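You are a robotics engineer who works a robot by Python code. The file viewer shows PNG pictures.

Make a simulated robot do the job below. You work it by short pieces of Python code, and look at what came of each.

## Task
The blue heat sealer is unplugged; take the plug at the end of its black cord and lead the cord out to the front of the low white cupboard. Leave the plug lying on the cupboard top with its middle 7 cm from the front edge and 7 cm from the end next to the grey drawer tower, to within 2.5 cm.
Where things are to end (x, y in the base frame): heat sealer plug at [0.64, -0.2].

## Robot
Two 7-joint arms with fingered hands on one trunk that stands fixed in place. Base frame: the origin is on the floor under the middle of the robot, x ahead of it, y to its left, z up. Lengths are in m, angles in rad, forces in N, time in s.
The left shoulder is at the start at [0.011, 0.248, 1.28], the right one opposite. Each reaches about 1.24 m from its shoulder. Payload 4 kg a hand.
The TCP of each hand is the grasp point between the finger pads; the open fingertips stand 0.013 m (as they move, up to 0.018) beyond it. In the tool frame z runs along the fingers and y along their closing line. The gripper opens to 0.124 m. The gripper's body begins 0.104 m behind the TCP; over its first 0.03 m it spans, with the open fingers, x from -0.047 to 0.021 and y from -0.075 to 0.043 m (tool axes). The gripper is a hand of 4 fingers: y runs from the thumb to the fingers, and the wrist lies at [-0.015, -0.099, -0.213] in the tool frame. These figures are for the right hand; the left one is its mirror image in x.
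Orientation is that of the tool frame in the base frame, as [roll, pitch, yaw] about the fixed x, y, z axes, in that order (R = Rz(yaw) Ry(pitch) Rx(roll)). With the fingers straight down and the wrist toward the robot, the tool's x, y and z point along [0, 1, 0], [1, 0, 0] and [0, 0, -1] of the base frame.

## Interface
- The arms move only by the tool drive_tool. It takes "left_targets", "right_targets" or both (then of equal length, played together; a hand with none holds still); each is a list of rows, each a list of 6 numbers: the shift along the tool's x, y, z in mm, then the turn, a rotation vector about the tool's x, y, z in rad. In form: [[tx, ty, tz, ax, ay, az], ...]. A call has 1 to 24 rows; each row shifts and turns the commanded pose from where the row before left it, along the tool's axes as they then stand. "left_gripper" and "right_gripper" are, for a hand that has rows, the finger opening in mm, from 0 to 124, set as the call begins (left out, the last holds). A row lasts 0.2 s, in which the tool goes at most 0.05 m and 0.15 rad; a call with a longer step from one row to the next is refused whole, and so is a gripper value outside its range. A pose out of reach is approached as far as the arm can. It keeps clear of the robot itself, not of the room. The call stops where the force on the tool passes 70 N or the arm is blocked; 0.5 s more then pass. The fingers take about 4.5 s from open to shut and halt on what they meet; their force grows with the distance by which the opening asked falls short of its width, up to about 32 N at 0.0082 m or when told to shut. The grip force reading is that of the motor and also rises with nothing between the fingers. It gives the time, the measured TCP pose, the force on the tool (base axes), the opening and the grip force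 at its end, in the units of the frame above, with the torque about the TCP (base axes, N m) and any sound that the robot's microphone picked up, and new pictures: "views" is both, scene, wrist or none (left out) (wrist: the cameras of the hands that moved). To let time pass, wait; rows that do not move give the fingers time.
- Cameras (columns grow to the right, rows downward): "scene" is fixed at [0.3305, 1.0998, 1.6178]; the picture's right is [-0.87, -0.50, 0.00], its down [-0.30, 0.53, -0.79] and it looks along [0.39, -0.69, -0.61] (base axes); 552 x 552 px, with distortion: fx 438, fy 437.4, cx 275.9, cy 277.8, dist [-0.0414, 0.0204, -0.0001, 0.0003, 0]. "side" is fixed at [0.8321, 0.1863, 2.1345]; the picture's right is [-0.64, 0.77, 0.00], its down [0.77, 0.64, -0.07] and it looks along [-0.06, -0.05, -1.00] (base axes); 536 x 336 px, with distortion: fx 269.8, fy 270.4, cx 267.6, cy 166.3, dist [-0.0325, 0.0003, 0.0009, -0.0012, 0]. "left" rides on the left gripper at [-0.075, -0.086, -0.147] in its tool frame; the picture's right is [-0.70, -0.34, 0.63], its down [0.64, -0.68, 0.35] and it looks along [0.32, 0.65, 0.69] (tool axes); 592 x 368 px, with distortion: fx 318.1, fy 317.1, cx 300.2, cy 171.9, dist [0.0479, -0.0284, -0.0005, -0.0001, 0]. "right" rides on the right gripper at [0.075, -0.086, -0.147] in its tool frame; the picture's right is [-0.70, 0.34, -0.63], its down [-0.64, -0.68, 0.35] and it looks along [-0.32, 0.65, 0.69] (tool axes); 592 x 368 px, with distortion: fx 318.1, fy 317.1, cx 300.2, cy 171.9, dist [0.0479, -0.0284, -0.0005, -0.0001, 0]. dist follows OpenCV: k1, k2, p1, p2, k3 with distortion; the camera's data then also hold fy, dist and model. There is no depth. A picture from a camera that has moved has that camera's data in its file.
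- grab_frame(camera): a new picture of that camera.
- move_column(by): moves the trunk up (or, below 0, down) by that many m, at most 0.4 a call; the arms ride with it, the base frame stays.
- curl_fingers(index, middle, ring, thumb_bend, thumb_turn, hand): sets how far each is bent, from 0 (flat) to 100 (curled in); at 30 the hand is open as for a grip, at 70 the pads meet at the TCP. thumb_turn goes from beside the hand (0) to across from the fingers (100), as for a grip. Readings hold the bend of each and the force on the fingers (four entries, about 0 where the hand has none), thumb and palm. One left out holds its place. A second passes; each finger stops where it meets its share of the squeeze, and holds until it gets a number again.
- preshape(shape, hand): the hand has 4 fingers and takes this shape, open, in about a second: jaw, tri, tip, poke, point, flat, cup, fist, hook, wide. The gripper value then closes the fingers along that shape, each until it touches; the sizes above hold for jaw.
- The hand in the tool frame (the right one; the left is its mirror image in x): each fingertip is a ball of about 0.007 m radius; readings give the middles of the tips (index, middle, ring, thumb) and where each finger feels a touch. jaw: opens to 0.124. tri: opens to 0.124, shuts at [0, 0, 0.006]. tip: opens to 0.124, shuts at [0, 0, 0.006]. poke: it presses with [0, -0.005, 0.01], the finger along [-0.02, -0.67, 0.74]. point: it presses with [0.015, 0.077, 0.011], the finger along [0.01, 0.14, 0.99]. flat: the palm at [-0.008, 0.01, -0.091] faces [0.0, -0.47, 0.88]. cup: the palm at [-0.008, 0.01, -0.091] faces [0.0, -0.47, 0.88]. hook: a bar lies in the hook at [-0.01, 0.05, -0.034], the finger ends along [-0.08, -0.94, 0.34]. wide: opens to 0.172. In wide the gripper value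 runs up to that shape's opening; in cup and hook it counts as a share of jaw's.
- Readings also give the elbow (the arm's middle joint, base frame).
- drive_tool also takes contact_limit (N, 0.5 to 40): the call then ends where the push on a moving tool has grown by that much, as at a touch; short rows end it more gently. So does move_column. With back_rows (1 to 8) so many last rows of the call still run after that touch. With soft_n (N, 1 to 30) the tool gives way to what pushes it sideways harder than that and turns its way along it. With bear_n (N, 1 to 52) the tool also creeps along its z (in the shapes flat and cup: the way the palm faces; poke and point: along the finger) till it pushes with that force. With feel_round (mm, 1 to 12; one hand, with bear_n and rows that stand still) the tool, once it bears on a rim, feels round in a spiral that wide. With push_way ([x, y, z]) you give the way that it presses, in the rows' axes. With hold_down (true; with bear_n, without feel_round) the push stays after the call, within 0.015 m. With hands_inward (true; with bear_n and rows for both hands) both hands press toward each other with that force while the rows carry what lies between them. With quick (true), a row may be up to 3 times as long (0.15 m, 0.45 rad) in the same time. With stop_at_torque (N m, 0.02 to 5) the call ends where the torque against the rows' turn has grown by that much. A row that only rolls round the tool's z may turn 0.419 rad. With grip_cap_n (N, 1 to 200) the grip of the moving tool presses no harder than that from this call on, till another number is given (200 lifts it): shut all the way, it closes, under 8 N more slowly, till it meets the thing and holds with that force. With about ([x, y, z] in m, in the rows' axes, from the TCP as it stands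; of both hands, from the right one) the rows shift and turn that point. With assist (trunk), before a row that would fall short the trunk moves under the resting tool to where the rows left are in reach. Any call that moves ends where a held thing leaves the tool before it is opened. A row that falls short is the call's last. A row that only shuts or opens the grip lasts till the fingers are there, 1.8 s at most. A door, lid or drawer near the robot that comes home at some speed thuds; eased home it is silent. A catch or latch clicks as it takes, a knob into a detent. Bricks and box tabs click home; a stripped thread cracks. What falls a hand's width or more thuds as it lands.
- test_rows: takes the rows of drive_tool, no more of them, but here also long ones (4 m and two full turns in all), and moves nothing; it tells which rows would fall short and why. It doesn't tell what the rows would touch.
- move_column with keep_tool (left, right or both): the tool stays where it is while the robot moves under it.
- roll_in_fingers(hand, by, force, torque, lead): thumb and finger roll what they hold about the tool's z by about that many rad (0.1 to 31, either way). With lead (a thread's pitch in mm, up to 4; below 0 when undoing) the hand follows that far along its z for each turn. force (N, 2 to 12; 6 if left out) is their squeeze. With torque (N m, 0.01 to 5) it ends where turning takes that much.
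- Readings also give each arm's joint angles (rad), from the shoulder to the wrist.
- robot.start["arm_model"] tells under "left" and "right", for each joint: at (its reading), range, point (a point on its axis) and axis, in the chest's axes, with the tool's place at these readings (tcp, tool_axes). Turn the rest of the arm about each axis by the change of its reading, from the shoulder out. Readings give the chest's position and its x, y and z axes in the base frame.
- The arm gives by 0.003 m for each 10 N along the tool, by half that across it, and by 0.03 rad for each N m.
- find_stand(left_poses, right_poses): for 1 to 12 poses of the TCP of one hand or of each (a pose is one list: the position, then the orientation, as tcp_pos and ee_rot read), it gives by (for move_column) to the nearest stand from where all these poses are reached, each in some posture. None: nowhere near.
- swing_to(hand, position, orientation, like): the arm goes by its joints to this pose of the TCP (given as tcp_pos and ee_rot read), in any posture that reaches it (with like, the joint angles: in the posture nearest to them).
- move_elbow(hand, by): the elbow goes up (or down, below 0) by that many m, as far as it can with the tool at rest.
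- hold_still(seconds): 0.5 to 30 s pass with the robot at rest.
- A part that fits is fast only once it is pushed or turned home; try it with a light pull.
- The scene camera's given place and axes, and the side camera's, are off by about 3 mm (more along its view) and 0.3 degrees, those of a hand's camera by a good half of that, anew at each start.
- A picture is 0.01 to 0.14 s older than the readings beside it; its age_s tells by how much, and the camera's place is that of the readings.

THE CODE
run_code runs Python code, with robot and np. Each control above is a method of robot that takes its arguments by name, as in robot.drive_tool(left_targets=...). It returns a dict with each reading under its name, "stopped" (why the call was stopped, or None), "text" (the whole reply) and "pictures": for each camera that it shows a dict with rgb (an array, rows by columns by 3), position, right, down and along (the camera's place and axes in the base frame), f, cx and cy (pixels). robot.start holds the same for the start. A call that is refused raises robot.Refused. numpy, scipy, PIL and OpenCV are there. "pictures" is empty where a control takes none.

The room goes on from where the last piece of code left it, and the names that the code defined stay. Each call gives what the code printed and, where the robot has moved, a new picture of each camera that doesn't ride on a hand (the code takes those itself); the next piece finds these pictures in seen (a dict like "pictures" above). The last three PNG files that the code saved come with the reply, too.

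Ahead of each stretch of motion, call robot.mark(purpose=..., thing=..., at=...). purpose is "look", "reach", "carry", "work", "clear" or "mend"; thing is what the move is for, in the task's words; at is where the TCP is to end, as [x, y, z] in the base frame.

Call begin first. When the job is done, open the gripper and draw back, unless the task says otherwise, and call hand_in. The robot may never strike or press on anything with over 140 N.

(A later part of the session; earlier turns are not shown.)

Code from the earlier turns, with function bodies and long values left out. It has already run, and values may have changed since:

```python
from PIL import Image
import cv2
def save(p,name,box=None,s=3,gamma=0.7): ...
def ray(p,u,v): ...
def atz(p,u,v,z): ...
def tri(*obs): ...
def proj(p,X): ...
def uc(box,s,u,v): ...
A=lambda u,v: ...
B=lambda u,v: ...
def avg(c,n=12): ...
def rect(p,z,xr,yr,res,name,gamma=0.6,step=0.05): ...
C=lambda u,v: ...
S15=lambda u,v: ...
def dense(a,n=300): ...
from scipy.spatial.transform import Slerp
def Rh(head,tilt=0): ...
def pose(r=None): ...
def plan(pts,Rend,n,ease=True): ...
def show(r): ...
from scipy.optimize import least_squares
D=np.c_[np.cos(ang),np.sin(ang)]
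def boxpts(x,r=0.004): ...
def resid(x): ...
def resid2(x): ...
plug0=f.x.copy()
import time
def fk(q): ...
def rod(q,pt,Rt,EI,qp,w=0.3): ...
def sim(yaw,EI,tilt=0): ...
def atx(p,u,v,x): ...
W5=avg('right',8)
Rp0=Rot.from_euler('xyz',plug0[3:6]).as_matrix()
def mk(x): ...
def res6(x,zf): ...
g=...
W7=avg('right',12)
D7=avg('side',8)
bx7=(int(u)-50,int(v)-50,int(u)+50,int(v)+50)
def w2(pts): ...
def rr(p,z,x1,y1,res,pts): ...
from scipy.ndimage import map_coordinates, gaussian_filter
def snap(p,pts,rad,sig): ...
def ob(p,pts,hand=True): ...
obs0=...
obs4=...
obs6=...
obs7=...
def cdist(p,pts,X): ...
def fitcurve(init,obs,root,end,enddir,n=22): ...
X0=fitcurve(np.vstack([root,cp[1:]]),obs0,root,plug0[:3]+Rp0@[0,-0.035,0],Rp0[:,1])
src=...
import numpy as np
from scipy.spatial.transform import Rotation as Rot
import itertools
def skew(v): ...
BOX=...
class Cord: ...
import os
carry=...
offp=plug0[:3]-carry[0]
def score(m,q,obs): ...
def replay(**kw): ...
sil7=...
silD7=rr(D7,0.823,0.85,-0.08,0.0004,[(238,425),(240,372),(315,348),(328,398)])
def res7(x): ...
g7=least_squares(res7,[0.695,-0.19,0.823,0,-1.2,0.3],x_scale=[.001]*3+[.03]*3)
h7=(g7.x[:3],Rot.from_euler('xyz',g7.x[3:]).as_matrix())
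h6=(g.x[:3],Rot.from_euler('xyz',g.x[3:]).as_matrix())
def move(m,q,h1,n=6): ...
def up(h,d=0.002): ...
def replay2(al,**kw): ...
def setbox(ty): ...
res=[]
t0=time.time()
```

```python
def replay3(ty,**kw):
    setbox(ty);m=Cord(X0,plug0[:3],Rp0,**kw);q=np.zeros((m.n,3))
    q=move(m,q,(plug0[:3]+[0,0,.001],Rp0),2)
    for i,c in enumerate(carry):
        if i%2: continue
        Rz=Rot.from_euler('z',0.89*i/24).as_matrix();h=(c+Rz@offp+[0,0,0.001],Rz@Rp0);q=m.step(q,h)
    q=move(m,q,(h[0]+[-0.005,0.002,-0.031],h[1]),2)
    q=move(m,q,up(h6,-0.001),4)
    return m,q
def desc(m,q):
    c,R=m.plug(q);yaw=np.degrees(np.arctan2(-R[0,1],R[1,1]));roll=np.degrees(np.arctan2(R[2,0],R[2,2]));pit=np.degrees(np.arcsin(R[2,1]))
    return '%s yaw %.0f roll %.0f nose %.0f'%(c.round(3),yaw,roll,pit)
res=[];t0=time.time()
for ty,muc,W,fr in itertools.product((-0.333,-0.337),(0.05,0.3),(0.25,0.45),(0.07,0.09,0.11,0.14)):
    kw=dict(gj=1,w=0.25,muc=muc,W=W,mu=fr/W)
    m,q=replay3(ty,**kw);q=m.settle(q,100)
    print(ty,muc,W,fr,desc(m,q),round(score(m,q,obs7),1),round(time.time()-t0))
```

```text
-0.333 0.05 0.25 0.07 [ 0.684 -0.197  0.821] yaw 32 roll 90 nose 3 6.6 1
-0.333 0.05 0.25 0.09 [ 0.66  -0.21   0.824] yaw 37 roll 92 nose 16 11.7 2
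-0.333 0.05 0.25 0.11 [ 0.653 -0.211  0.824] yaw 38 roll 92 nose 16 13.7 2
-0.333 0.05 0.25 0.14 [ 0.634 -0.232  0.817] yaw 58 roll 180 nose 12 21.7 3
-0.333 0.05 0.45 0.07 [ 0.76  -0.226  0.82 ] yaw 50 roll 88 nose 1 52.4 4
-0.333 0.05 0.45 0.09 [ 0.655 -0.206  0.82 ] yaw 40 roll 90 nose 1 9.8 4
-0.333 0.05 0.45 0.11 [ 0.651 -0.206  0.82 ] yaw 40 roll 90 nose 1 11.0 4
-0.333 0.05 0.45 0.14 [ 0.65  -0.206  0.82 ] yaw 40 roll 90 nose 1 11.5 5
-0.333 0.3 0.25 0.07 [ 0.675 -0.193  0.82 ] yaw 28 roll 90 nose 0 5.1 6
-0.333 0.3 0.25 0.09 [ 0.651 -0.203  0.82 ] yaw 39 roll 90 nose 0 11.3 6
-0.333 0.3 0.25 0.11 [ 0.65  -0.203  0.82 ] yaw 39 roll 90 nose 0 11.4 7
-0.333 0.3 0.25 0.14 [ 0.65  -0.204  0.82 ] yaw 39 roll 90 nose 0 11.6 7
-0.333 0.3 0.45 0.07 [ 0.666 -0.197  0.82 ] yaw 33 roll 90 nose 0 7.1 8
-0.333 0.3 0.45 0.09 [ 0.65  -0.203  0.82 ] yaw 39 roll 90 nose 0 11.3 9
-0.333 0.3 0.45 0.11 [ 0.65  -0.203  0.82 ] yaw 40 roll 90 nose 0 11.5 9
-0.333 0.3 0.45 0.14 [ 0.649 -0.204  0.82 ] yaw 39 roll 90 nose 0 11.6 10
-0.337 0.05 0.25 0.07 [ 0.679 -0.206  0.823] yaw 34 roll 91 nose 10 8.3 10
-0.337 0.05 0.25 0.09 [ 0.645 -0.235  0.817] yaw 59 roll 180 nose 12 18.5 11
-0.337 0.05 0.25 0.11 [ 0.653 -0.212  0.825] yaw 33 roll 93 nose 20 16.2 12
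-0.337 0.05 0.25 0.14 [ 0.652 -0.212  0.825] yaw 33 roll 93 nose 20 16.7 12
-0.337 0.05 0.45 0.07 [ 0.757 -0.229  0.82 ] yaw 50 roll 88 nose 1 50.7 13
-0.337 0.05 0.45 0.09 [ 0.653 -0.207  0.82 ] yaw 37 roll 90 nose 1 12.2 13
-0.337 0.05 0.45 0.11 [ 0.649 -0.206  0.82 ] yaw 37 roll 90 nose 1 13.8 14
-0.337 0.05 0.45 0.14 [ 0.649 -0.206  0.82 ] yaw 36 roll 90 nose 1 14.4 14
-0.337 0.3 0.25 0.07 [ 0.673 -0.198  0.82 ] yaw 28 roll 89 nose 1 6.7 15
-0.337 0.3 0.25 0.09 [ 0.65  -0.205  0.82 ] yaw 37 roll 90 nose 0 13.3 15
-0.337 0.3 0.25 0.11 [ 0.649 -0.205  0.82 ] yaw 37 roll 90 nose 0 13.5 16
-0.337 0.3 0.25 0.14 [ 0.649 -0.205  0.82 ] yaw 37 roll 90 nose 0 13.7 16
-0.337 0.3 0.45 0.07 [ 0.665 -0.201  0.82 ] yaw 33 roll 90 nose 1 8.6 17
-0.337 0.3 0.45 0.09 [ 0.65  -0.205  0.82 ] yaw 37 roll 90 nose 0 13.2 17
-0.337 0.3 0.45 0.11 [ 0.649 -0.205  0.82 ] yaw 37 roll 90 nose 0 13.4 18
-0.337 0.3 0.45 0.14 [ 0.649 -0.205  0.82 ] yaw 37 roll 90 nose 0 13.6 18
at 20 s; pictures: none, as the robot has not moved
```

```python
src=src.replace("sg*[0.015,0.016,0.009]","sg*[0.016,0.016,0.009]");exec(src)
def Rplug(yaw,roll,nose=0): return Rot.from_euler('yxz',[-roll,nose,yaw],degrees=True).as_matrix()
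def follow(m,q,keys,n=6):
    keys=np.array(keys,float)
    for a_,b_ in zip(keys[:-1],keys[1:]):
        k=max(n,int(np.abs(b_-a_)[3:].max()/12))
        for t in np.linspace(0,1,k+1)[1:]:
            v=a_+t*(b_-a_);q=m.step(q,(v[:3],Rplug(*v[3:])))
    return q
def restz(roll): return {0:0.8348,90:0.822,180:0.815,270:0.822}[roll%360]
m,q=replay3(-0.335,gj=1,w=0.25,muc=0.05,W=0,mu=0);q7=move(m,q,up(h7))
t0=time.time()
for roll in (0,90,180,270,360,450):
    for yaw in (0,25,50,75,100):
        q=follow(m,q7,[(0.693,-0.188,0.826,15,73),(0.66,-0.21,0.87,40,roll),(0.64,-0.2,restz(roll)+0.002,yaw,roll)])
        p=m.fk(q)[0];Rz=Rplug(yaw,0)
        print(roll,yaw,'F',m.F.round(3),'M(nose,roll,yaw)',(Rz.T@m.M).round(4),'E %.4f'%m.en(q),'ymin %.3f z %.3f %.3f'%(p[:,1].min(),p[:,2].min(),p[:,2].max()))
print(time.time()-t0)
```

```text
0 0 F [ 0.171  0.184 -0.009] M(nose,roll,yaw) [ 0.0007 -0.0049  0.0153] E 0.0278 ymin -0.333 z 0.806 0.848
0 25 F [ 0.143 -0.072 -0.007] M(nose,roll,yaw) [-0.0004 -0.0051  0.0007] E 0.0244 ymin -0.333 z 0.806 0.844
0 50 F [ 0.127 -0.182  0.025] M(nose,roll,yaw) [-0.0051 -0.0055 -0.0126] E 0.0270 ymin -0.315 z 0.806 0.858
0 75 F [ 0.127 -0.192  0.097] M(nose,roll,yaw) [-0.0136 -0.0064 -0.0191] E 0.0327 ymin -0.285 z 0.806 0.884
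0 100 F [ 0.134 -0.088  0.181] M(nose,roll,yaw) [-0.0227 -0.0063 -0.0127] E 0.0374 ymin -0.225 z 0.806 0.919
90 0 F [ 0.131  0.158 -0.019] M(nose,roll,yaw) [0.0105 0.0005 0.0125] E 0.0244 ymin -0.333 z 0.777 0.827
90 25 F [ 0.105  0.051 -0.002] M(nose,roll,yaw) [ 0.0053 -0.0007  0.0067] E 0.0200 ymin -0.333 z 0.797 0.841
90 50 F [ 0.093 -0.131  0.01 ] M(nose,roll,yaw) [ 0.0032 -0.0031 -0.0081] E 0.0204 ymin -0.324 z 0.806 0.848
90 75 F [ 0.092 -0.169  0.046] M(nose,roll,yaw) [-0.0017 -0.0048 -0.0171] E 0.0252 ymin -0.301 z 0.806 0.859
90 100 F [ 0.096 -0.162  0.109] M(nose,roll,yaw) [-0.01   -0.0051 -0.0211] E 0.0321 ymin -0.269 z 0.806 0.880
180 0 F [ 0.119  0.033 -0.012] M(nose,roll,yaw) [0.0073 0.0023 0.0159] E 0.0267 ymin -0.333 z 0.763 0.823
180 25 F [ 0.076 -0.031 -0.015] M(nose,roll,yaw) [0.0068 0.0019 0.0074] E 0.0214 ymin -0.333 z 0.768 0.823
180 50 F [ 0.048 -0.094 -0.015] M(nose,roll,yaw) [ 0.0067  0.0011 -0.0027] E 0.0203 ymin -0.321 z 0.770 0.823
180 75 F [ 0.031 -0.159 -0.011] M(nose,roll,yaw) [ 0.0062  0.0001 -0.0136] E 0.0235 ymin -0.304 z 0.774 0.824
180 100 F [ 0.023 -0.226  0.029] M(nose,roll,yaw) [ 0.0018 -0.0001 -0.0245] E 0.0307 ymin -0.289 z 0.791 0.831
270 0 F [ 0.056  0.016 -0.022] M(nose,roll,yaw) [0.0044 0.0057 0.014 ] E 0.0328 ymin -0.309 z 0.745 0.825
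270 25 F [ 0.019 -0.041 -0.032] M(nose,roll,yaw) [0.0056 0.0066 0.0064] E 0.0283 ymin -0.302 z 0.744 0.827
270 50 F [ 0.006 -0.086  0.145] M(nose,roll,yaw) [-0.0058  0.0096 -0.0026] E 0.0274 ymin -0.300 z 0.760 0.838
270 75 F [ 0.022 -0.403  0.116] M(nose,roll,yaw) [-0.0025  0.0141 -0.0263] E 0.0320 ymin -0.298 z 0.773 0.842
270 100 F [-0.001 -0.494  0.171] M(nose,roll,yaw) [-0.0013  0.0173 -0.0399] E 0.0419 ymin -0.291 z 0.788 0.845
360 0 F [-0.02   0.019 -0.065] M(nose,roll,yaw) [0.0032 0.0152 0.011 ] E 0.0476 ymin -0.296 z 0.766 0.848
360 25 F [-0.035 -0.07  -0.007] M(nose,roll,yaw) [0.0014 0.0155 0.0018] E 0.0443 ymin -0.293 z 0.771 0.855
360 50 F [-0.029 -0.133  0.092] M(nose,roll,yaw) [-0.0043  0.0151 -0.0099] E 0.0458 ymin -0.291 z 0.795 0.873
360 75 F [-0.003 -0.374  0.074] M(nose,roll,yaw) [ 0.002   0.0193 -0.0319] E 0.0539 ymin -0.295 z 0.798 0.874
360 100 F [-0.103 -0.189  0.125] M(nose,roll,yaw) [-0.0025  0.0105 -0.0223] E 0.0582 ymin -0.239 z 0.805 0.895
450 0 F [-0.099  0.005 -0.102] M(nose,roll,yaw) [-0.0023  0.0219  0.008 ] E 0.0753 ymin -0.286 z 0.803 0.868
450 25 F [-0.079  0.001 -0.063] M(nose,roll,yaw) [0.0018 0.0208 0.0053] E 0.0721 ymin -0.287 z 0.804 0.881
450 50 F [-0.058 -0.037 -0.036] M(nose,roll,yaw) [ 0.0069  0.0182 -0.0007] E 0.0708 ymin -0.286 z 0.805 0.888
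450 75 F [0.322 1.374 0.265] M(nose,roll,yaw) [-0.0037 -0.0103 -0.0206] E 0.0448 ymin -0.242 z 0.806 0.899
450 100 F [-0.067 -0.193  0.076] M(nose,roll,yaw) [-0.0152 -0.0038 -0.0131] E 0.0424 ymin -0.234 z 0.806 0.919
7.2484142780303955
at 20 s; pictures: none, as the robot has not moved
```

```python
last=robot.hold_still(seconds=2)
show(last)
W8=avg('right',16)
print('change',np.abs(gaussian_filter((W8['rgb']-W7['rgb']).mean(2),1))[170:270,200:330].max())
save(np.clip(W8['rgb']*1.5,0,255),'a.png',(60,160,360,368),4,0.8)
save(np.clip(W5['rgb']*1.7,0,255),'b.png',(270,240,570,368),4,0.8)
```

```text
stopped None
time_s 21.6
right_tcp_pos [0.5757, -0.2445, 1.0006]
right_ee_rot [-3.141, 0.001, 2.263]
right_force [-0.3, 1.3, 0.2]
right_mean force [-0.13, -0.13, 0.02]
right_ft_torque [0.0, 0.0, 0.01]
right_grip_width 0.1241
right_grip_force 0.2
right_shape jaw
right_bend [30.0, 30.0, 30.0, 30.0, 98.0]
right_finger forces [0.0, 0.0, 0.0, 0.1, 0.0, 0.0]
right_fingertips [[0.0084, 0.0686, 0.0044], [-0.0091, 0.0695, 0.0052], [-0.0252, 0.0699, 0.0], [0.0002, -0.0686, 0.0015]]
right_joint angles [0.557, 0.887, -0.469, 2.246, 1.058, -1.426, 0.208]
right_elbow [0.2159, -0.6404, 1.0079]
chest position [-0.023, -0.0027, 1.2785]
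right 2.366664791020996 None
change 8.537689198093483
at 22 s; pictures: scene, side, a.png, b.png
```

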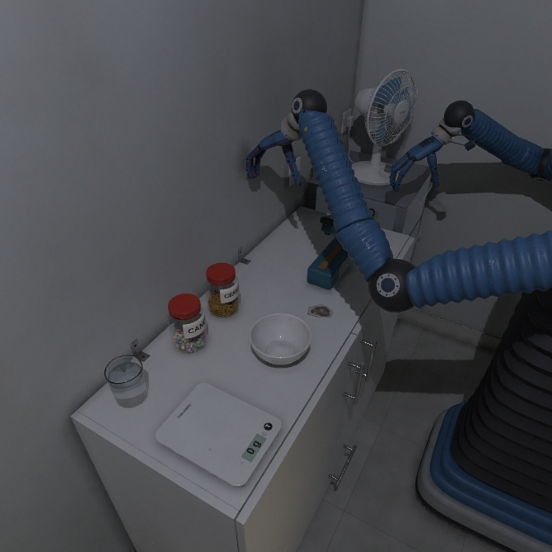

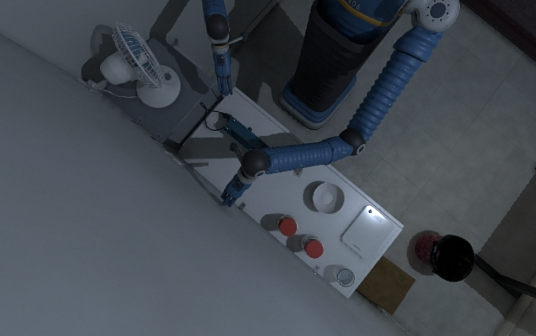

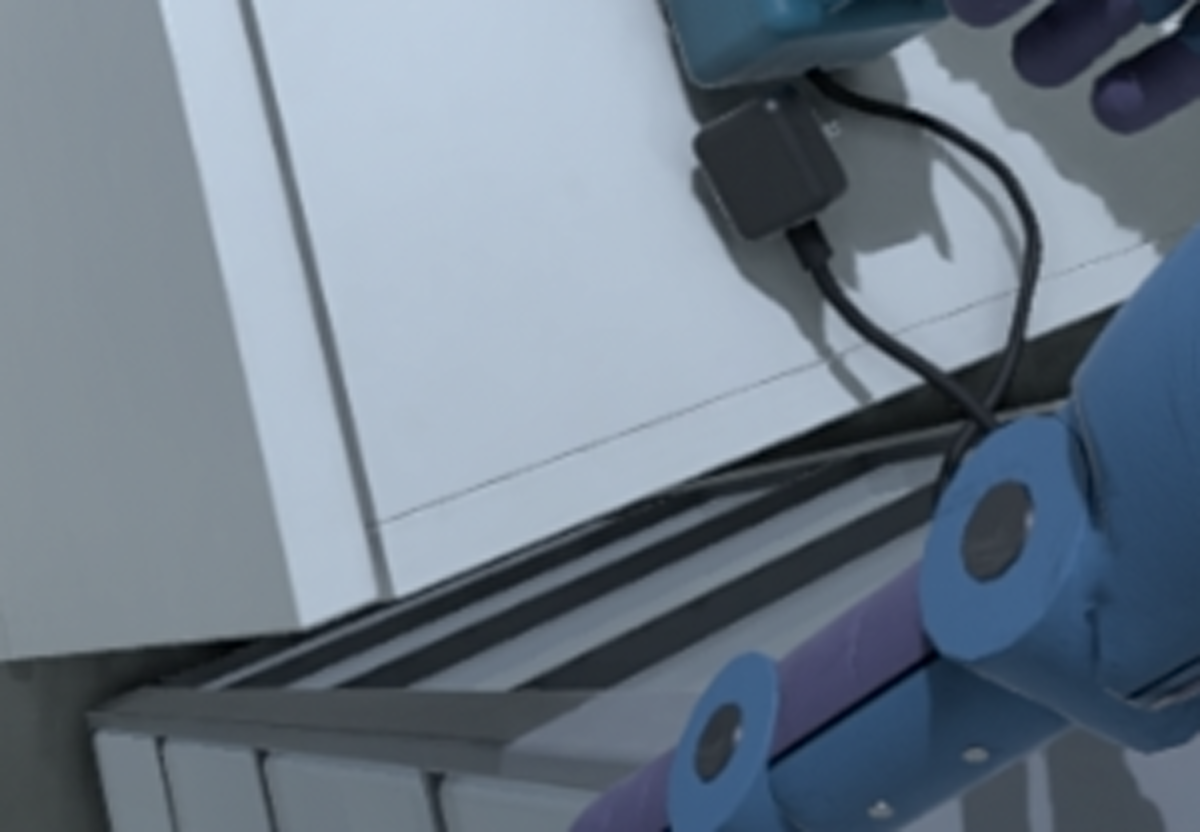

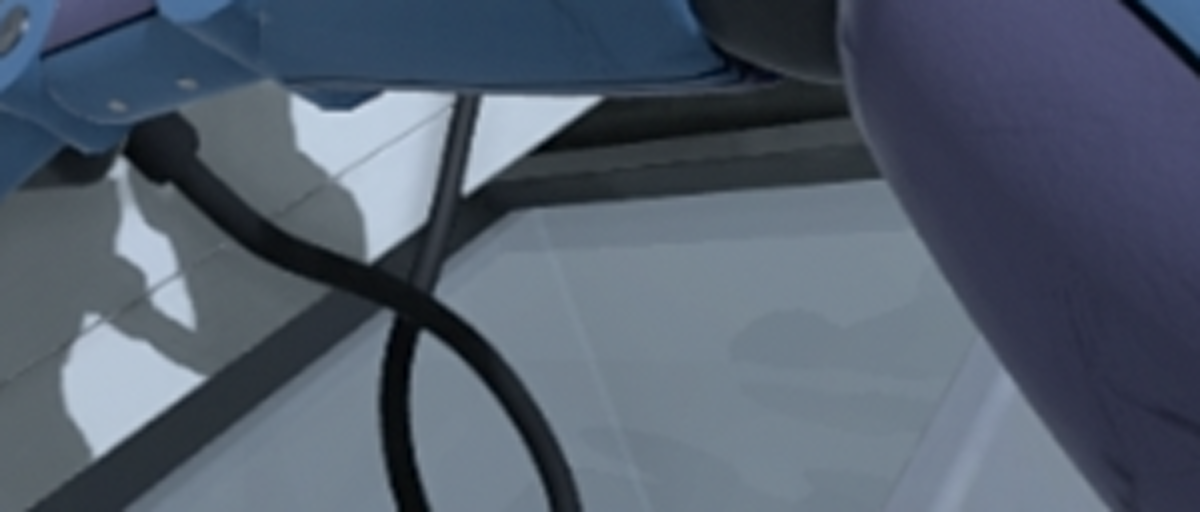

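```python
rng=np.random.default_rng(1);ens=[]
def sample():
    mu=rng.uniform(0.2,0.9);fr=rng.uniform(0.045,0.16)
    return dict(ty=rng.uniform(-0.345,-0.33),gj=rng.uniform(0.75,1.4),w=rng.uniform(0.15,0.35),muc=rng.choice([0.02,mu,rng.uniform(0,0.6)]),W=fr/mu,mu=mu)
def evalp(kw):
    m,q=replay3(**kw);s6=score(m,q,obs6);q=m.settle(q,70);c,R=m.plug(q)
    ep=np.linalg.norm(c-h7[0])*1000;er=np.degrees(Rot.from_matrix(R@h7[1].T).magnitude());s7=score(m,q,obs7)
    return dict(kw=kw,q=q,cost=np.linalg.norm([ep/8,er/8,s6/4,s7/4]),d=desc(m,q),s=(round(s6,1),round(s7,1)))
t0=time.time()
while time.time()-t0<100: ens.append(evalp(sample()))
ens.sort(key=lambda e:e['cost']);print(len(ens))
def pe(e): print(round(e['cost'],2),{k:round(float(v),3) for k,v in e['kw'].items()},e['d'],*e['s'])
for e in ens[:14]: pe(e)
```

```text
171
3.12 {'ty': -0.331, 'gj': 1.153, 'w': 0.239, 'muc': 0.376, 'W': 0.185, 'mu': 0.376} [ 0.698 -0.185  0.821] yaw 15 roll 89 nose 0 6.5 6.2
3.67 {'ty': -0.331, 'gj': 0.852, 'w': 0.301, 'muc': 0.188, 'W': 0.181, 'mu': 0.355} [ 0.683 -0.193  0.823] yaw 30 roll 90 nose 6 5.2 6.3
3.87 {'ty': -0.331, 'gj': 1.309, 'w': 0.211, 'muc': 0.681, 'W': 0.123, 'mu': 0.681} [ 0.711 -0.186  0.823] yaw 4 roll 72 nose 0 7.2 8.5
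3.9 {'ty': -0.338, 'gj': 1.125, 'w': 0.223, 'muc': 0.738, 'W': 0.106, 'mu': 0.738} [ 0.714 -0.191  0.824] yaw 3 roll 71 nose 2 6.1 7.8
4.18 {'ty': -0.333, 'gj': 0.969, 'w': 0.288, 'muc': 0.548, 'W': 0.12, 'mu': 0.548} [ 0.716 -0.185  0.824] yaw 2 roll 72 nose 1 5.7 8.2
4.46 {'ty': -0.341, 'gj': 1.366, 'w': 0.342, 'muc': 0.388, 'W': 0.145, 'mu': 0.527} [ 0.687 -0.202  0.825] yaw 18 roll 89 nose 16 9.2 8.9
4.55 {'ty': -0.344, 'gj': 0.808, 'w': 0.317, 'muc': 0.25, 'W': 0.215, 'mu': 0.25} [ 0.683 -0.207  0.825] yaw 26 roll 91 nose 14 6.3 7.5
4.65 {'ty': -0.34, 'gj': 1.144, 'w': 0.2, 'muc': 0.805, 'W': 0.099, 'mu': 0.805} [ 0.719 -0.193  0.825] yaw 1 roll 69 nose 4 6.1 8.7
4.79 {'ty': -0.334, 'gj': 0.805, 'w': 0.213, 'muc': 0.218, 'W': 0.295, 'mu': 0.218} [ 0.676 -0.2    0.821] yaw 35 roll 90 nose 1 6.2 7.7
5.09 {'ty': -0.33, 'gj': 1.284, 'w': 0.316, 'muc': 0.02, 'W': 0.212, 'mu': 0.28} [ 0.704 -0.202  0.826] yaw 22 roll 91 nose 22 7.8 10.4
5.1 {'ty': -0.341, 'gj': 1.329, 'w': 0.165, 'muc': 0.794, 'W': 0.107, 'mu': 0.794} [ 0.722 -0.195  0.825] yaw 0 roll 68 nose 4 6.8 9.3
5.17 {'ty': -0.337, 'gj': 1.112, 'w': 0.25, 'muc': 0.255, 'W': 0.243, 'mu': 0.316} [ 0.667 -0.2    0.821] yaw 31 roll 89 nose 1 5.1 8.3
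5.19 {'ty': -0.331, 'gj': 1.378, 'w': 0.348, 'muc': 0.291, 'W': 0.283, 'mu': 0.291} [ 0.667 -0.193  0.821] yaw 27 roll 89 nose 1 7.1 10.6
5.58 {'ty': -0.344, 'gj': 1.316, 'w': 0.324, 'muc': 0.276, 'W': 0.137, 'mu': 0.471} [ 0.696 -0.212  0.827] yaw 15 roll 90 nose 24 8.7 9.9
at 22 s; pictures: none, as the robot has not moved
```

```python
t0=time.time();seeds=ens[:10];best=[]
for e in seeds:
    b=e
    for k in range(14):
        kw=dict(b['kw']);same=kw['mu']==kw['muc']
        for key,sd in dict(gj=.08,w=.1,muc=.1,W=.1,mu=.1).items(): kw[key]*=np.exp(rng.normal(0,sd))
        if same: kw['muc']=kw['mu']
        kw['ty']=min(-0.329,kw['ty']+rng.normal(0,0.002))
        n_=evalp(kw)
        if n_['cost']<b['cost']: b=n_
    best.append(b);pe(b)
print(time.time()-t0)
```

```text
2.85 {'ty': -0.334, 'gj': 1.004, 'w': 0.261, 'muc': 0.414, 'W': 0.161, 'mu': 0.414} [ 0.692 -0.188  0.821] yaw 17 roll 89 nose 1 5.6 5.7
3.47 {'ty': -0.333, 'gj': 0.855, 'w': 0.27, 'muc': 0.138, 'W': 0.15, 'mu': 0.415} [ 0.693 -0.192  0.823] yaw 27 roll 90 nose 7 5.1 7.9
2.88 {'ty': -0.331, 'gj': 1.388, 'w': 0.183, 'muc': 0.712, 'W': 0.13, 'mu': 0.712} [ 0.695 -0.187  0.823] yaw 11 roll 72 nose -0 7.5 8.2
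2.71 {'ty': -0.335, 'gj': 1.147, 'w': 0.284, 'muc': 0.854, 'W': 0.101, 'mu': 0.854} [ 0.693 -0.19   0.824] yaw 11 roll 71 nose 2 6.6 8.3
2.71 {'ty': -0.334, 'gj': 0.863, 'w': 0.318, 'muc': 0.387, 'W': 0.151, 'mu': 0.387} [ 0.696 -0.187  0.822] yaw 16 roll 89 nose 4 4.9 5.1
3.05 {'ty': -0.339, 'gj': 1.446, 'w': 0.327, 'muc': 0.419, 'W': 0.161, 'mu': 0.518} [ 0.698 -0.195  0.826] yaw 11 roll 66 nose 8 7.9 7.0
4.07 {'ty': -0.348, 'gj': 0.84, 'w': 0.287, 'muc': 0.209, 'W': 0.219, 'mu': 0.209} [ 0.703 -0.203  0.824] yaw 14 roll 90 nose 13 6.1 7.3
2.72 {'ty': -0.34, 'gj': 1.137, 'w': 0.206, 'muc': 0.784, 'W': 0.107, 'mu': 0.784} [ 0.701 -0.194  0.824] yaw 9 roll 70 nose 3 6.2 6.8
3.44 {'ty': -0.335, 'gj': 0.945, 'w': 0.263, 'muc': 0.2, 'W': 0.32, 'mu': 0.2} [ 0.685 -0.196  0.821] yaw 29 roll 89 nose 1 4.4 5.3
4.98 {'ty': -0.331, 'gj': 1.577, 'w': 0.366, 'muc': 0.019, 'W': 0.239, 'mu': 0.236} [ 0.708 -0.198  0.826] yaw 12 roll 89 nose 22 9.2 8.8
113.32818078994751
at 22 s; pictures: none, as the robot has not moved
```

```python
E=[best[i] for i in (0,1,3,5,7,6)]
def trial(keys,e,ret=False):
    kw=dict(e['kw']);setbox(kw.pop('ty'));m=Cord(X0,plug0[:3],Rp0,**kw)
    q=move(m,e['q'],(np.array(keys[0][:3]),Rplug(*keys[0][3:])),2)
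    q=follow(m,q,keys,5);qh=q;q=m.settle(q,40);c,R=m.plug(q)
    if ret: return m,qh,q
    return c,np.degrees(np.arctan2(R[2,0],R[2,2]))
k0=(0.693,-0.188,0.825,15,73)
def run(name,keys):
    o=[trial([k0]+keys,e) for e in E]
    print(name,' | '.join('%4.0f %4.0f r%4.0f'%((c[0]-0.64)*1000,(c[1]+0.2)*1000,r) for c,r in o))
t0=time.time()
run('plain90   ',[(0.66,-0.2,0.84,25,90),(0.635,-0.205,0.8215,35,90)])
run('over90    ',[(0.66,-0.2,0.835,25,90),(0.57,-0.2,0.835,55,90),(0.635,-0.205,0.8215,35,90)])
run('plain180  ',[(0.66,-0.2,0.85,35,180),(0.635,-0.205,0.8145,45,180)])
run('over180   ',[(0.66,-0.2,0.85,35,180),(0.57,-0.2,0.83,60,180),(0.635,-0.205,0.8145,45,180)])
run('plain270  ',[(0.66,-0.2,0.85,25,270),(0.635,-0.205,0.8215,35,270)])
run('press90   ',[(0.66,-0.19,0.835,25,90),(0.61,-0.165,0.835,20,90),(0.635,-0.205,0.8215,20,90)])
run('yawneg90  ',[(0.66,-0.19,0.835,15,90),(0.62,-0.165,0.835,-20,90),(0.635,-0.205,0.83,-10,90),(0.635,-0.205,0.8215,25,90)])
print(time.time()-t0)
```

```text
plain90      49   12 r  89 |   47    7 r  91 |   56   10 r  68 |   59    2 r  61 |   59    6 r  68 |   51  -13 r  91
over90       43   12 r  89 |    4  -34 r 180 |   55   10 r  67 |   28   -6 r  89 |   58    6 r  68 |   51  -13 r  91
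plain180      2  -23 r 179 |    2  -19 r 179 |   75   10 r  66 |   14  -28 r 150 |   20  -20 r 135 |   18  -76 r-130
over180       2  -23 r 179 |    2  -19 r 180 |    9  -18 r 149 |   13  -28 r 150 |   20  -20 r 135 |   18  -76 r-129
plain270     -4  -26 r 180 |    3  -30 r 180 |   58    9 r  68 |    7  -44 r 167 |    8  -30 r 151 |   16  -77 r-129
press90      36   11 r  90 |  -11  -32 r-180 |   53    8 r  65 |   15  -10 r  90 |   60    5 r  65 |   40  -17 r  91
yawneg90     27    3 r  91 |  -12  -12 r 168 |   56    3 r  60 |   11  -10 r  91 |   62    1 r  61 |   41  -16 r  91
20.909846305847168
at 22 s; pictures: none, as the robot has not moved
```

```python
t0=time.time()
run('180 y-.18  ',[(0.66,-0.2,0.85,35,180),(0.625,-0.18,0.8145,45,180)])
run('180 x.61   ',[(0.66,-0.2,0.85,35,180),(0.61,-0.19,0.8145,55,180)])
run('180 ov     ',[(0.66,-0.2,0.85,35,180),(0.57,-0.16,0.83,55,180),(0.63,-0.19,0.8145,45,180)])
run('180 ov y25 ',[(0.66,-0.2,0.85,35,180),(0.59,-0.18,0.83,25,180),(0.635,-0.20,0.8145,25,180)])
run('-90        ',[(0.66,-0.2,0.87,35,-90),(0.635,-0.205,0.8215,35,-90)])
run('-180       ',[(0.66,-0.2,0.87,35,-180),(0.635,-0.205,0.8145,35,-180)])
for r_ in(0,-90,-180):
    run('via start %d'%r_,[(0.76,-0.21,0.9,10,40),(0.9,-0.15,0.87,-10,0),(0.87,-0.17,0.85,-10,-120),(0.76,-0.2,0.85,20,-200),(0.62,-0.2,0.84,45,-180),(0.635,-0.205,restz(r_),40,r_)])
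run('tower top  ',[(0.66,-0.19,0.93,35,60),(0.62,-0.25,0.91,25,30),(0.635,-0.215,0.8215,25,90)])
run('dip 90     ',[(0.66,-0.2,0.85,35,150),(0.60,-0.2,0.83,25,150),(0.635,-0.21,0.8215,25,90)])
run('dip2 90    ',[(0.66,-0.2,0.85,15,120),(0.62,-0.24,0.83,0,120),(0.635,-0.21,0.8215,25,90)])
print(time.time()-t0)
```

```text
180 y-.18      4  -22 r 179 |    6  -17 r 177 |   18  -10 r 132 |   14  -26 r 146 |   26  -15 r 120 |   21  -75 r-131
180 x.61      -8  -22 r 179 |   -4  -23 r 180 |    2  -16 r 145 |    0  -46 r 170 |    6  -25 r 145 |   11  -78 r-127
180 ov         4  -22 r 179 |    5  -18 r 178 |   17  -13 r 138 |   15  -26 r 146 |   27  -16 r 123 |   20  -75 r-130
180 ov y25    -2  -19 r 176 |    0  -21 r 180 |    5  -10 r 142 |   11  -24 r 141 |   18  -15 r 125 |   16  -77 r-129
-90           -0   -5 r -92 |   17   10 r-180 |    1   -8 r -91 |   -0   -6 r -89 |    1   -8 r -91 |  135  -13 r -69
-180          -3   -7 r-180 |   -2   -5 r-180 |   -5   -5 r-179 |   -5   -5 r-179 |   -5   -5 r-180 |    2  -12 r-180
via start 0   47   12 r  89 |   48    7 r  90 |   45   10 r  72 |   51    5 r  67 |   50    5 r  72 |   59   -3 r  90
via start -90   19   10 r-179 |   17   11 r-180 |    8   -7 r -91 |    0   -6 r -90 |    1   -7 r -91 |  135  -12 r -70
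via start -180   -4   -5 r-180 |   -4   -5 r-180 |   -5   -5 r-180 |   -4   -6 r-179 |   -5   -5 r-180 |  149 -118 r-166
tower top     54    4 r  89 |   63   -0 r  89 |   73   -6 r  -1 |   50    3 r  72 |   46   -5 r  66 |   60   -3 r  90
dip 90        26    2 r  91 |  -12  -33 r-180 |   48    2 r  68 |   11  -11 r  91 |   38    3 r  85 |   48  -20 r  91
dip2 90       50   11 r  89 |   -4  -41 r-180 |   54    9 r  69 |   52    5 r  68 |   54    5 r  71 |   48  -19 r  91
42.517382860183716
at 22 s; pictures: none, as the robot has not moved
```

```python
cols=[(255,0,0),(0,160,0),(0,0,255),(200,150,0),(0,0,0),(200,0,200),(0,180,180)]
def draw(ps,name='a.png'):
    im=np.full((900,1300,3),255,np.uint8)
    for p,col in zip(ps,cols):
        cv2.polylines(im,[np.c_[(-0.1-p[:,1])*2000,(0.95-p[:,0])*2000].astype(np.int32)],False,col,2)
        cv2.polylines(im,[np.c_[700+(-0.1-p[:,1])*2000,300-(p[:,2]-0.8035)*2000].astype(np.int32)],False,col,2)
        cv2.polylines(im,[np.c_[700+(p[:,0]-0.6)*2000,750-(p[:,2]-0.8035)*2000].astype(np.int32)],False,col,2)
    G=(128,128,128);cv2.line(im,(336,0),(336,800),G);cv2.line(im,(470,0),(470,674),G);cv2.rectangle(im,(0,380),(114,526),G);cv2.circle(im,(200,620),50,G)
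    cv2.line(im,(700,300),(1036,300),G);cv2.line(im,(1170,143),(1170,450),G);cv2.line(im,(700,750),(1300,750),G)
    Image.fromarray(im).save(name)
def info(m,q):
    p,R,x=m.fk(q);pen,nn=m.con(x);Nf=m.kc*pen[:,None]*nn
    return 'Ncord %s Nplug %s'%(Nf[:m.ic].sum(0).round(2),Nf[m.ic:].sum(0).round(2))
ps=[]
for r_ in (0,-90,-180,-270,180):
  for e in (E[0],E[2]):
    m,qh,q=trial([k0,(0.66,-0.2,0.87,35,r_),(0.635,-0.205,restz(r_)+0.001,35,r_)],e,True)
    print(r_,'F',m.F.round(3),'M',(Rplug(35,0).T@m.M).round(4),info(m,qh),'->',desc(m,q),info(m,q))
  ps.append(m.fk(qh)[0])
draw(ps)
```

```text
0 F [ 0.157 -0.13  -0.157] M [-0.0019 -0.0054 -0.0036] Ncord [0.   0.01 0.07] Nplug [0. 0. 0.] -> [ 0.688 -0.189  0.821] yaw 19 roll 89 nose 0 Ncord [0.   0.1  0.01] Nplug [0.   0.   0.14]
0 F [ 0.163 -0.139 -0.123] M [ 0.0003 -0.0047 -0.0042] Ncord [0.   0.   0.07] Nplug [0. 0. 0.] -> [ 0.687 -0.19   0.823] yaw 12 roll 72 nose 0 Ncord [0.   0.1  0.02] Nplug [0.   0.   0.08]
-90 F [ 0.126 -0.057 -0.167] M [-0.0082  0.0011  0.0023] Ncord [0.   0.12 0.1 ] Nplug [0. 0. 0.] -> [ 0.64  -0.205  0.822] yaw 39 roll -92 nose -4 Ncord [0.   0.15 0.1 ] Nplug [0.   0.   0.21]
-90 F [ 0.198 -0.195 -0.039] M [-0.0129  0.0013  0.0023] Ncord [0.   0.   0.12] Nplug [0. 0. 0.] -> [ 0.642 -0.208  0.823] yaw 39 roll -91 nose -7 Ncord [0.   0.11 0.11] Nplug [0.   0.   0.14]
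-180 F [ 0.13  -0.024 -0.254] M [ 0.0026 -0.0015  0.0103] Ncord [0.   0.09 0.16] Nplug [0. 0. 0.] -> [ 0.638 -0.207  0.814] yaw 47 roll -180 nose 0 Ncord [0.   0.07 0.13] Nplug [0.   0.   0.25]
-180 F [ 0.097 -0.013 -0.194] M [ 0.0018 -0.0038  0.0082] Ncord [0.   0.21 0.27] Nplug [0. 0. 0.] -> [ 0.637 -0.204  0.814] yaw 42 roll -179 nose 0 Ncord [0.   0.07 0.18] Nplug [0.   0.   0.18]
-270 F [ 0.035 -0.076 -0.288] M [ 0.0083 -0.0069  0.0012] Ncord [0.   0.   0.19] Nplug [0. 0. 0.] -> [ 0.659 -0.223  0.814] yaw 54 roll -180 nose -0 Ncord [0.   0.08 0.11] Nplug [0.   0.   0.23]
-270 F [-0.247  0.515 -0.402] M [ 0.0196 -0.0103  0.0056] Ncord [0.   0.88 0.39] Nplug [0. 0. 0.] -> [ 0.639 -0.203  0.814] yaw 47 roll -179 nose 1 Ncord [0.   0.   0.14] Nplug [0.   0.   0.19]
180 F [ 0.071 -0.035 -0.171] M [0.0064 0.0016 0.0052] Ncord [0.   0.02 0.  ] Nplug [0. 0. 0.] -> [ 0.64  -0.218  0.819] yaw 48 roll 174 nose 14 Ncord [ 0.   -0.01  0.1 ] Nplug [0.   0.   0.09]
180 F [ 0.065 -0.048 -0.117] M [0.0073 0.0017 0.0044] Ncord [0. 0. 0.] Nplug [0. 0. 0.] -> [ 0.65  -0.211  0.828] yaw 34 roll 138 nose 25 Ncord [0.   0.03 0.09] Nplug [0.   0.   0.04]
at 22 s; pictures: a.png
```

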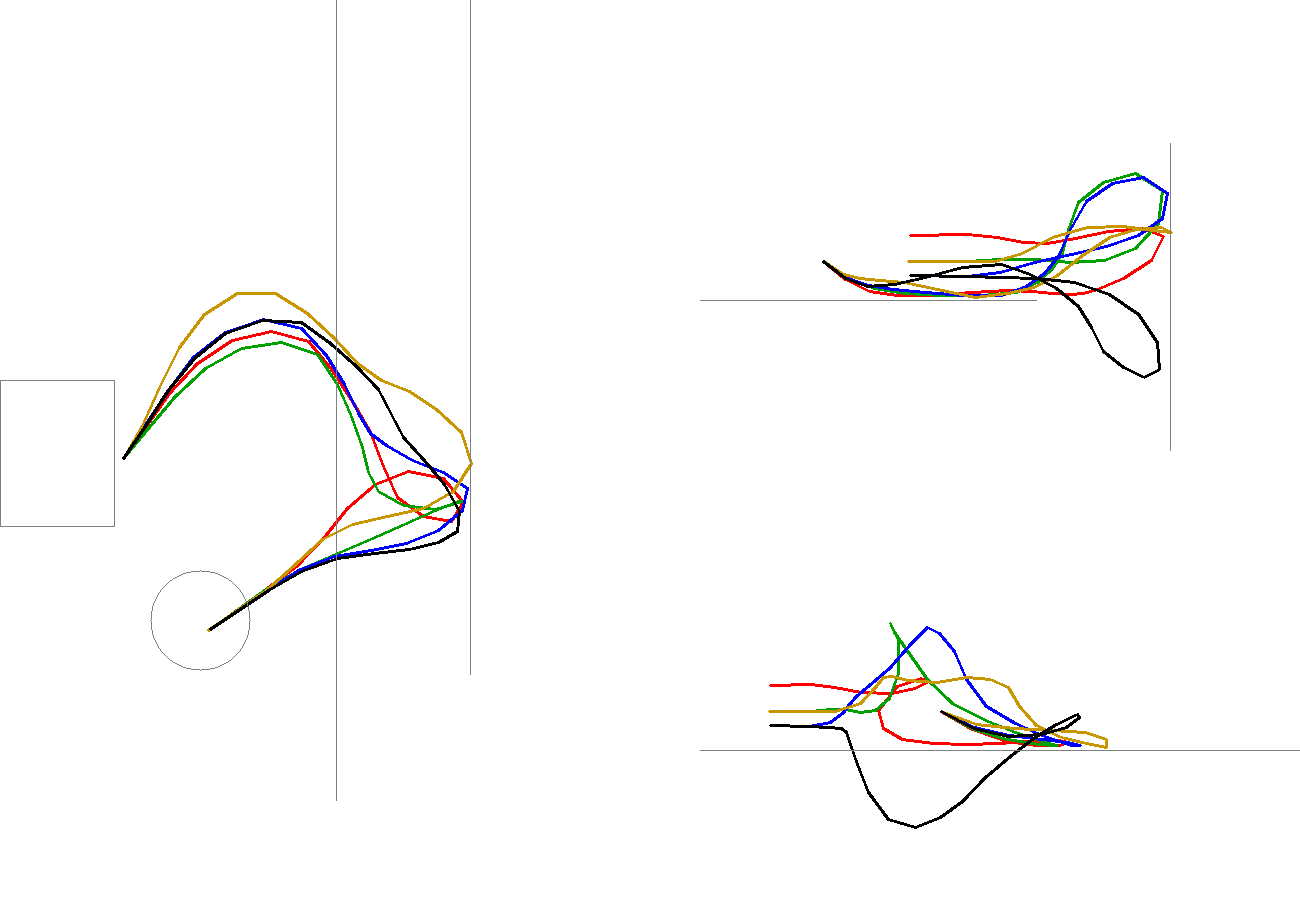

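```python
src=src.replace("dn<0.008","dn<0.011").replace("0.008-dn","0.011-dn").replace("25*pp@pp","150*pp@pp").replace("g-=50*d*v;H+=50*","g-=300*d*v;H+=300*");exec(src)
E=[best[i] for i in (0,2,3,5,7)]
def trial(keys,e,ret=False):
    kw=dict(e['kw']);setbox(kw.pop('ty'));m=Cord(X0,plug0[:3],Rp0,**kw)
    q=move(m,e['q'],(np.array(keys[0][:3]),Rplug(*keys[0][3:])),2)
    q=follow(m,q,keys,5);qh=q;q=m.settle(q,40);c,R=m.plug(q)
    if ret: return m,qh,q
    return c,np.degrees(np.arctan2(R[2,0],R[2,2])),np.degrees(np.arctan2(-R[0,1],R[1,1]))
def run(name,keys):
    o=[trial([k0]+keys,e) for e in E]
    print(name,' | '.join('%4.0f %4.0f r%4.0f y%4.0f'%((c[0]-0.64)*1000,(c[1]+0.2)*1000,r,y) for c,r,y in o))
t0=time.time()
for yw in (-325,-280,-240,-200,-170,-140,-110,-80,-50,80,120,160,200):
    run('yaw %4d'%yw,[(0.68,-0.21,0.88,15+0.2*(yw-15),90),(0.65,-0.21,0.89,15+0.8*(yw-15),90),(0.64,-0.2,0.8215,yw,90)])
print(time.time()-t0)
```

```text
yaw -325   18  -20 r-180 y  51 |   11  -13 r-179 y  46 |   24  -25 r-179 y  52 |   20  -33 r-179 y  54 |   -2  -16 r-180 y  50
yaw -280   24  -31 r-180 y  57 |   30  -42 r-176 y  59 |   -5  -31 r-180 y  59 |    5  -33 r-179 y  56 |   -4  -32 r-180 y  57
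yaw -240   14  -42 r-180 y  63 |    6  -41 r-179 y  60 |    6  -41 r-180 y  61 |    3  -45 r-179 y  61 |    7  -42 r-180 y  59
yaw -200  156 -120 r -84 y -87 |   40  -56 r -89 y  63 |   18  -50 r-180 y  59 |   19  -51 r-179 y  61 |    9  -67 r-136 y  71
yaw -170  101  -18 r  59 y -39 |   78 -118 r -99 y -89 |  105  -91 r -65 y -68 |   93 -119 r-151 y -71 |  111  -91 r -70 y -63
yaw -140   33    4 r  90 y  -0 |   47    6 r  62 y -11 |   41    1 r  81 y  -8 |   49   -4 r  54 y -10 |   36   -0 r  89 y   6
yaw -110   18    3 r  91 y   6 |   25    6 r  89 y   7 |  -15    4 r 136 y  24 |    7   -6 r  90 y  12 |   21   -5 r  90 y   7
yaw  -80  -16  -31 r 180 y  57 |    5    3 r  91 y   9 |  -26    2 r 149 y  30 |    9   -6 r  90 y  11 |    2   -9 r 111 y  18
yaw  -50   13    2 r  91 y   8 |   52    9 r  65 y  -5 |   24    5 r  89 y   5 |    3   -7 r  91 y  14 |   18   -5 r  90 y   8
yaw   80   56    5 r  89 y  29 |   52    3 r  71 y  30 |   57    4 r  70 y  24 |   60    1 r  67 y  23 |   59   -3 r  72 y  27
yaw  120  130  -18 r  66 y  42 |  146   -9 r  -1 y  35 |  105  -12 r  61 y  38 |   95  -15 r  66 y  39 |  153   -5 r  -1 y  31
yaw  160   20   61 r   0 y 113 |   22   67 r  15 y 100 |   18   73 r   3 y 108 |   19   77 r  -8 y 130 |   22   68 r  17 y  95
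yaw  200   20   60 r   1 y 110 |   22   64 r  17 y  97 |   21   50 r   1 y 118 |   21   54 r   1 y 119 |   22   66 r  11 y  95
44.94226670265198
at 22 s; pictures: none, as the robot has not moved
```

```python
def rs():
    U=rng.uniform
    k1=(U(0.6,0.72),U(-0.25,-0.185),U(0.83,0.88),U(-60,40),U(60,140))
    k2=(U(0.54,0.66),U(-0.27,-0.14),U(0.828,0.87),U(-90,60),U(60,145))
    k3=(U(0.615,0.645),U(-0.22,-0.19),0.8215,U(-15,40),90)
    return [k1,k2,k3]
def dist(o): return np.hypot(o[0][0]-0.64,o[0][1]+0.2)*1000
SR=[];t0=time.time()
while time.time()-t0<200:
    ks=rs();ds=[]
    for e in (E[1],E[4],E[0],E[2],E[3]):
        ds.append(dist(trial([k0]+ks,e)))
        if ds[-1]>32: break
    SR.append((np.mean(ds+[40]*(5-len(ds))),ks,np.round(ds)))
SR.sort(key=lambda r:r[0]);print(len(SR))
for r in SR[:14]: print(round(r[0]),r[2],[[round(float(v),3 if i<3 else 0) for i,v in enumerate(k)] for k in r[1]])
```

```text
174
10 [ 5. 14.  1.  8. 19.] [[0.62, -0.202, 0.865, 17.0, 78.0], [0.548, -0.219, 0.833, -48.0, 61.0], [0.627, -0.209, 0.822, 3.0, 90.0]]
10 [ 4. 27.  6.  6. 10.] [[0.631, -0.206, 0.833, 2.0, 102.0], [0.546, -0.147, 0.848, -82.0, 106.0], [0.627, -0.217, 0.822, 28.0, 90.0]]
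11 [ 8.  9. 20.  9.  9.] [[0.692, -0.24, 0.865, -39.0, 83.0], [0.609, -0.213, 0.852, -55.0, 124.0], [0.618, -0.22, 0.822, -4.0, 90.0]]
13 [13. 11.  6. 20. 17.] [[0.681, -0.236, 0.833, -13.0, 116.0], [0.574, -0.245, 0.838, -87.0, 64.0], [0.629, -0.214, 0.822, 9.0, 90.0]]
14 [ 2. 24. 30.  4.  7.] [[0.713, -0.209, 0.864, 34.0, 65.0], [0.563, -0.196, 0.841, -88.0, 85.0], [0.636, -0.2, 0.822, -14.0, 90.0]]
15 [15. 23. 14. 15.  8.] [[0.709, -0.217, 0.84, 10.0, 85.0], [0.611, -0.216, 0.831, -80.0, 138.0], [0.641, -0.206, 0.822, -2.0, 90.0]]
16 [ 7. 25. 14. 21. 13.] [[0.664, -0.193, 0.843, -37.0, 68.0], [0.593, -0.228, 0.849, -64.0, 101.0], [0.63, -0.211, 0.822, 29.0, 90.0]]
16 [ 8. 15.  4.  7. 47.] [[0.653, -0.248, 0.879, -48.0, 62.0], [0.636, -0.228, 0.829, -88.0, 95.0], [0.618, -0.209, 0.822, 23.0, 90.0]]
17 [ 5. 14.  8. 13. 43.] [[0.686, -0.204, 0.869, -52.0, 128.0], [0.544, -0.197, 0.845, -70.0, 109.0], [0.618, -0.218, 0.822, 24.0, 90.0]]
17 [13. 22.  8. 15. 29.] [[0.656, -0.244, 0.849, -46.0, 133.0], [0.629, -0.213, 0.831, -73.0, 82.0], [0.631, -0.217, 0.822, 5.0, 90.0]]
17 [ 7. 24. 28. 15. 12.] [[0.619, -0.25, 0.842, -29.0, 75.0], [0.566, -0.184, 0.837, -62.0, 83.0], [0.629, -0.214, 0.822, 12.0, 90.0]]
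17 [ 5. 27.  2.  8. 47.] [[0.605, -0.21, 0.873, 12.0, 72.0], [0.56, -0.212, 0.844, -65.0, 104.0], [0.621, -0.218, 0.822, 12.0, 90.0]]
18 [11. 15.  8.  9. 44.] [[0.613, -0.215, 0.841, -33.0, 109.0], [0.644, -0.223, 0.85, -78.0, 126.0], [0.62, -0.208, 0.822, 0.0, 90.0]]
18 [ 1. 31. 19. 28. 13.] [[0.709, -0.247, 0.846, 31.0, 101.0], [0.605, -0.186, 0.857, -42.0, 70.0], [0.634, -0.206, 0.822, 19.0, 90.0]]
at 22 s; pictures: none, as the robot has not moved
```

```python
ks=[k0,(0.63,-0.21,0.845,-10,85),(0.57,-0.22,0.84,-60,90),(0.627,-0.21,0.8215,5,90)]
for e in (E[0],E[1],E[4]):
    kw=dict(e['kw']);setbox(kw.pop('ty'));m=Cord(X0,plug0[:3],Rp0,**kw)
    q=move(m,e['q'],(np.array(ks[0][:3]),Rplug(*ks[0][3:])),2);ps=[m.fk(q)[0]]
    for i in range(len(ks)-1):
        q=follow(m,q,ks[i:i+2],8);ps.append(m.fk(q)[0]);print(m.F.round(3),(Rplug(ks[i+1][3],0).T@m.M).round(4),info(m,q))
    for j in range(3):
        q=m.settle(q,100);print(desc(m,q),info(m,q))
    ps.append(m.fk(q)[0])
draw(ps)
```

```text
[ 0.243  0.183 -0.166] [0.0069 0.0016 0.0272] Ncord [0.   0.31 0.  ] Nplug [0. 0. 0.]
[ 0.412  0.124 -0.194] [0.015  0.0059 0.0336] Ncord [0. 0. 0.] Nplug [0. 0. 0.]
[-0.007  0.322 -0.068] [ 0.0053 -0.0027 -0.0032] Ncord [-0.12  0.29  0.  ] Nplug [0.   0.   0.08]
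[ 0.64  -0.201  0.824] yaw -8 roll 91 nose 12 Ncord [-0.21  0.    0.03] Nplug [0.   0.   0.12]
[ 0.641 -0.201  0.824] yaw -8 roll 91 nose 12 Ncord [-0.21  0.    0.03] Nplug [0.   0.   0.12]
[ 0.641 -0.201  0.824] yaw -8 roll 91 nose 12 Ncord [-0.21  0.    0.03] Nplug [0.   0.   0.12]
[ 0.3    0.171 -0.103] [0.0041 0.0009 0.0318] Ncord [0.   0.32 0.  ] Nplug [0. 0. 0.]
[ 0.443  0.133 -0.122] [0.0144 0.0042 0.035 ] Ncord [0. 0. 0.] Nplug [0. 0. 0.]
[-0.112 -0.096 -0.029] [ 0.0025 -0.0031 -0.0114] Ncord [-0.39  0.    0.  ] Nplug [0.   0.   0.04]
[ 0.633 -0.209  0.823] yaw -8 roll 95 nose 3 Ncord [-0.28  0.    0.  ] Nplug [0.   0.   0.05]
[ 0.633 -0.209  0.823] yaw -8 roll 95 nose 3 Ncord [-0.28  0.    0.  ] Nplug [0.   0.   0.06]
[ 0.634 -0.209  0.823] yaw -8 roll 95 nose 3 Ncord [-0.28  0.    0.  ] Nplug [0.   0.   0.06]
[ 0.334  0.036 -0.126] [0.0078 0.0016 0.031 ] Ncord [0.   0.15 0.  ] Nplug [0. 0. 0.]
[ 0.422  0.129 -0.121] [0.0139 0.0051 0.0343] Ncord [0. 0. 0.] Nplug [0. 0. 0.]
[-0.03   0.161 -0.039] [ 0.0045 -0.0022 -0.0043] Ncord [-0.1   0.28  0.  ] Nplug [0.   0.   0.05]
[ 0.667 -0.204  0.827] yaw 6 roll 90 nose 24 Ncord [0.   0.01 0.05] Nplug [0.   0.   0.06]
[ 0.667 -0.204  0.827] yaw 6 roll 90 nose 24 Ncord [0.   0.01 0.05] Nplug [0.   0.   0.06]
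[ 0.668 -0.204  0.827] yaw 6 roll 90 nose 24 Ncord [0.   0.01 0.05] Nplug [0.   0.   0.06]
at 22 s; pictures: a.png
```

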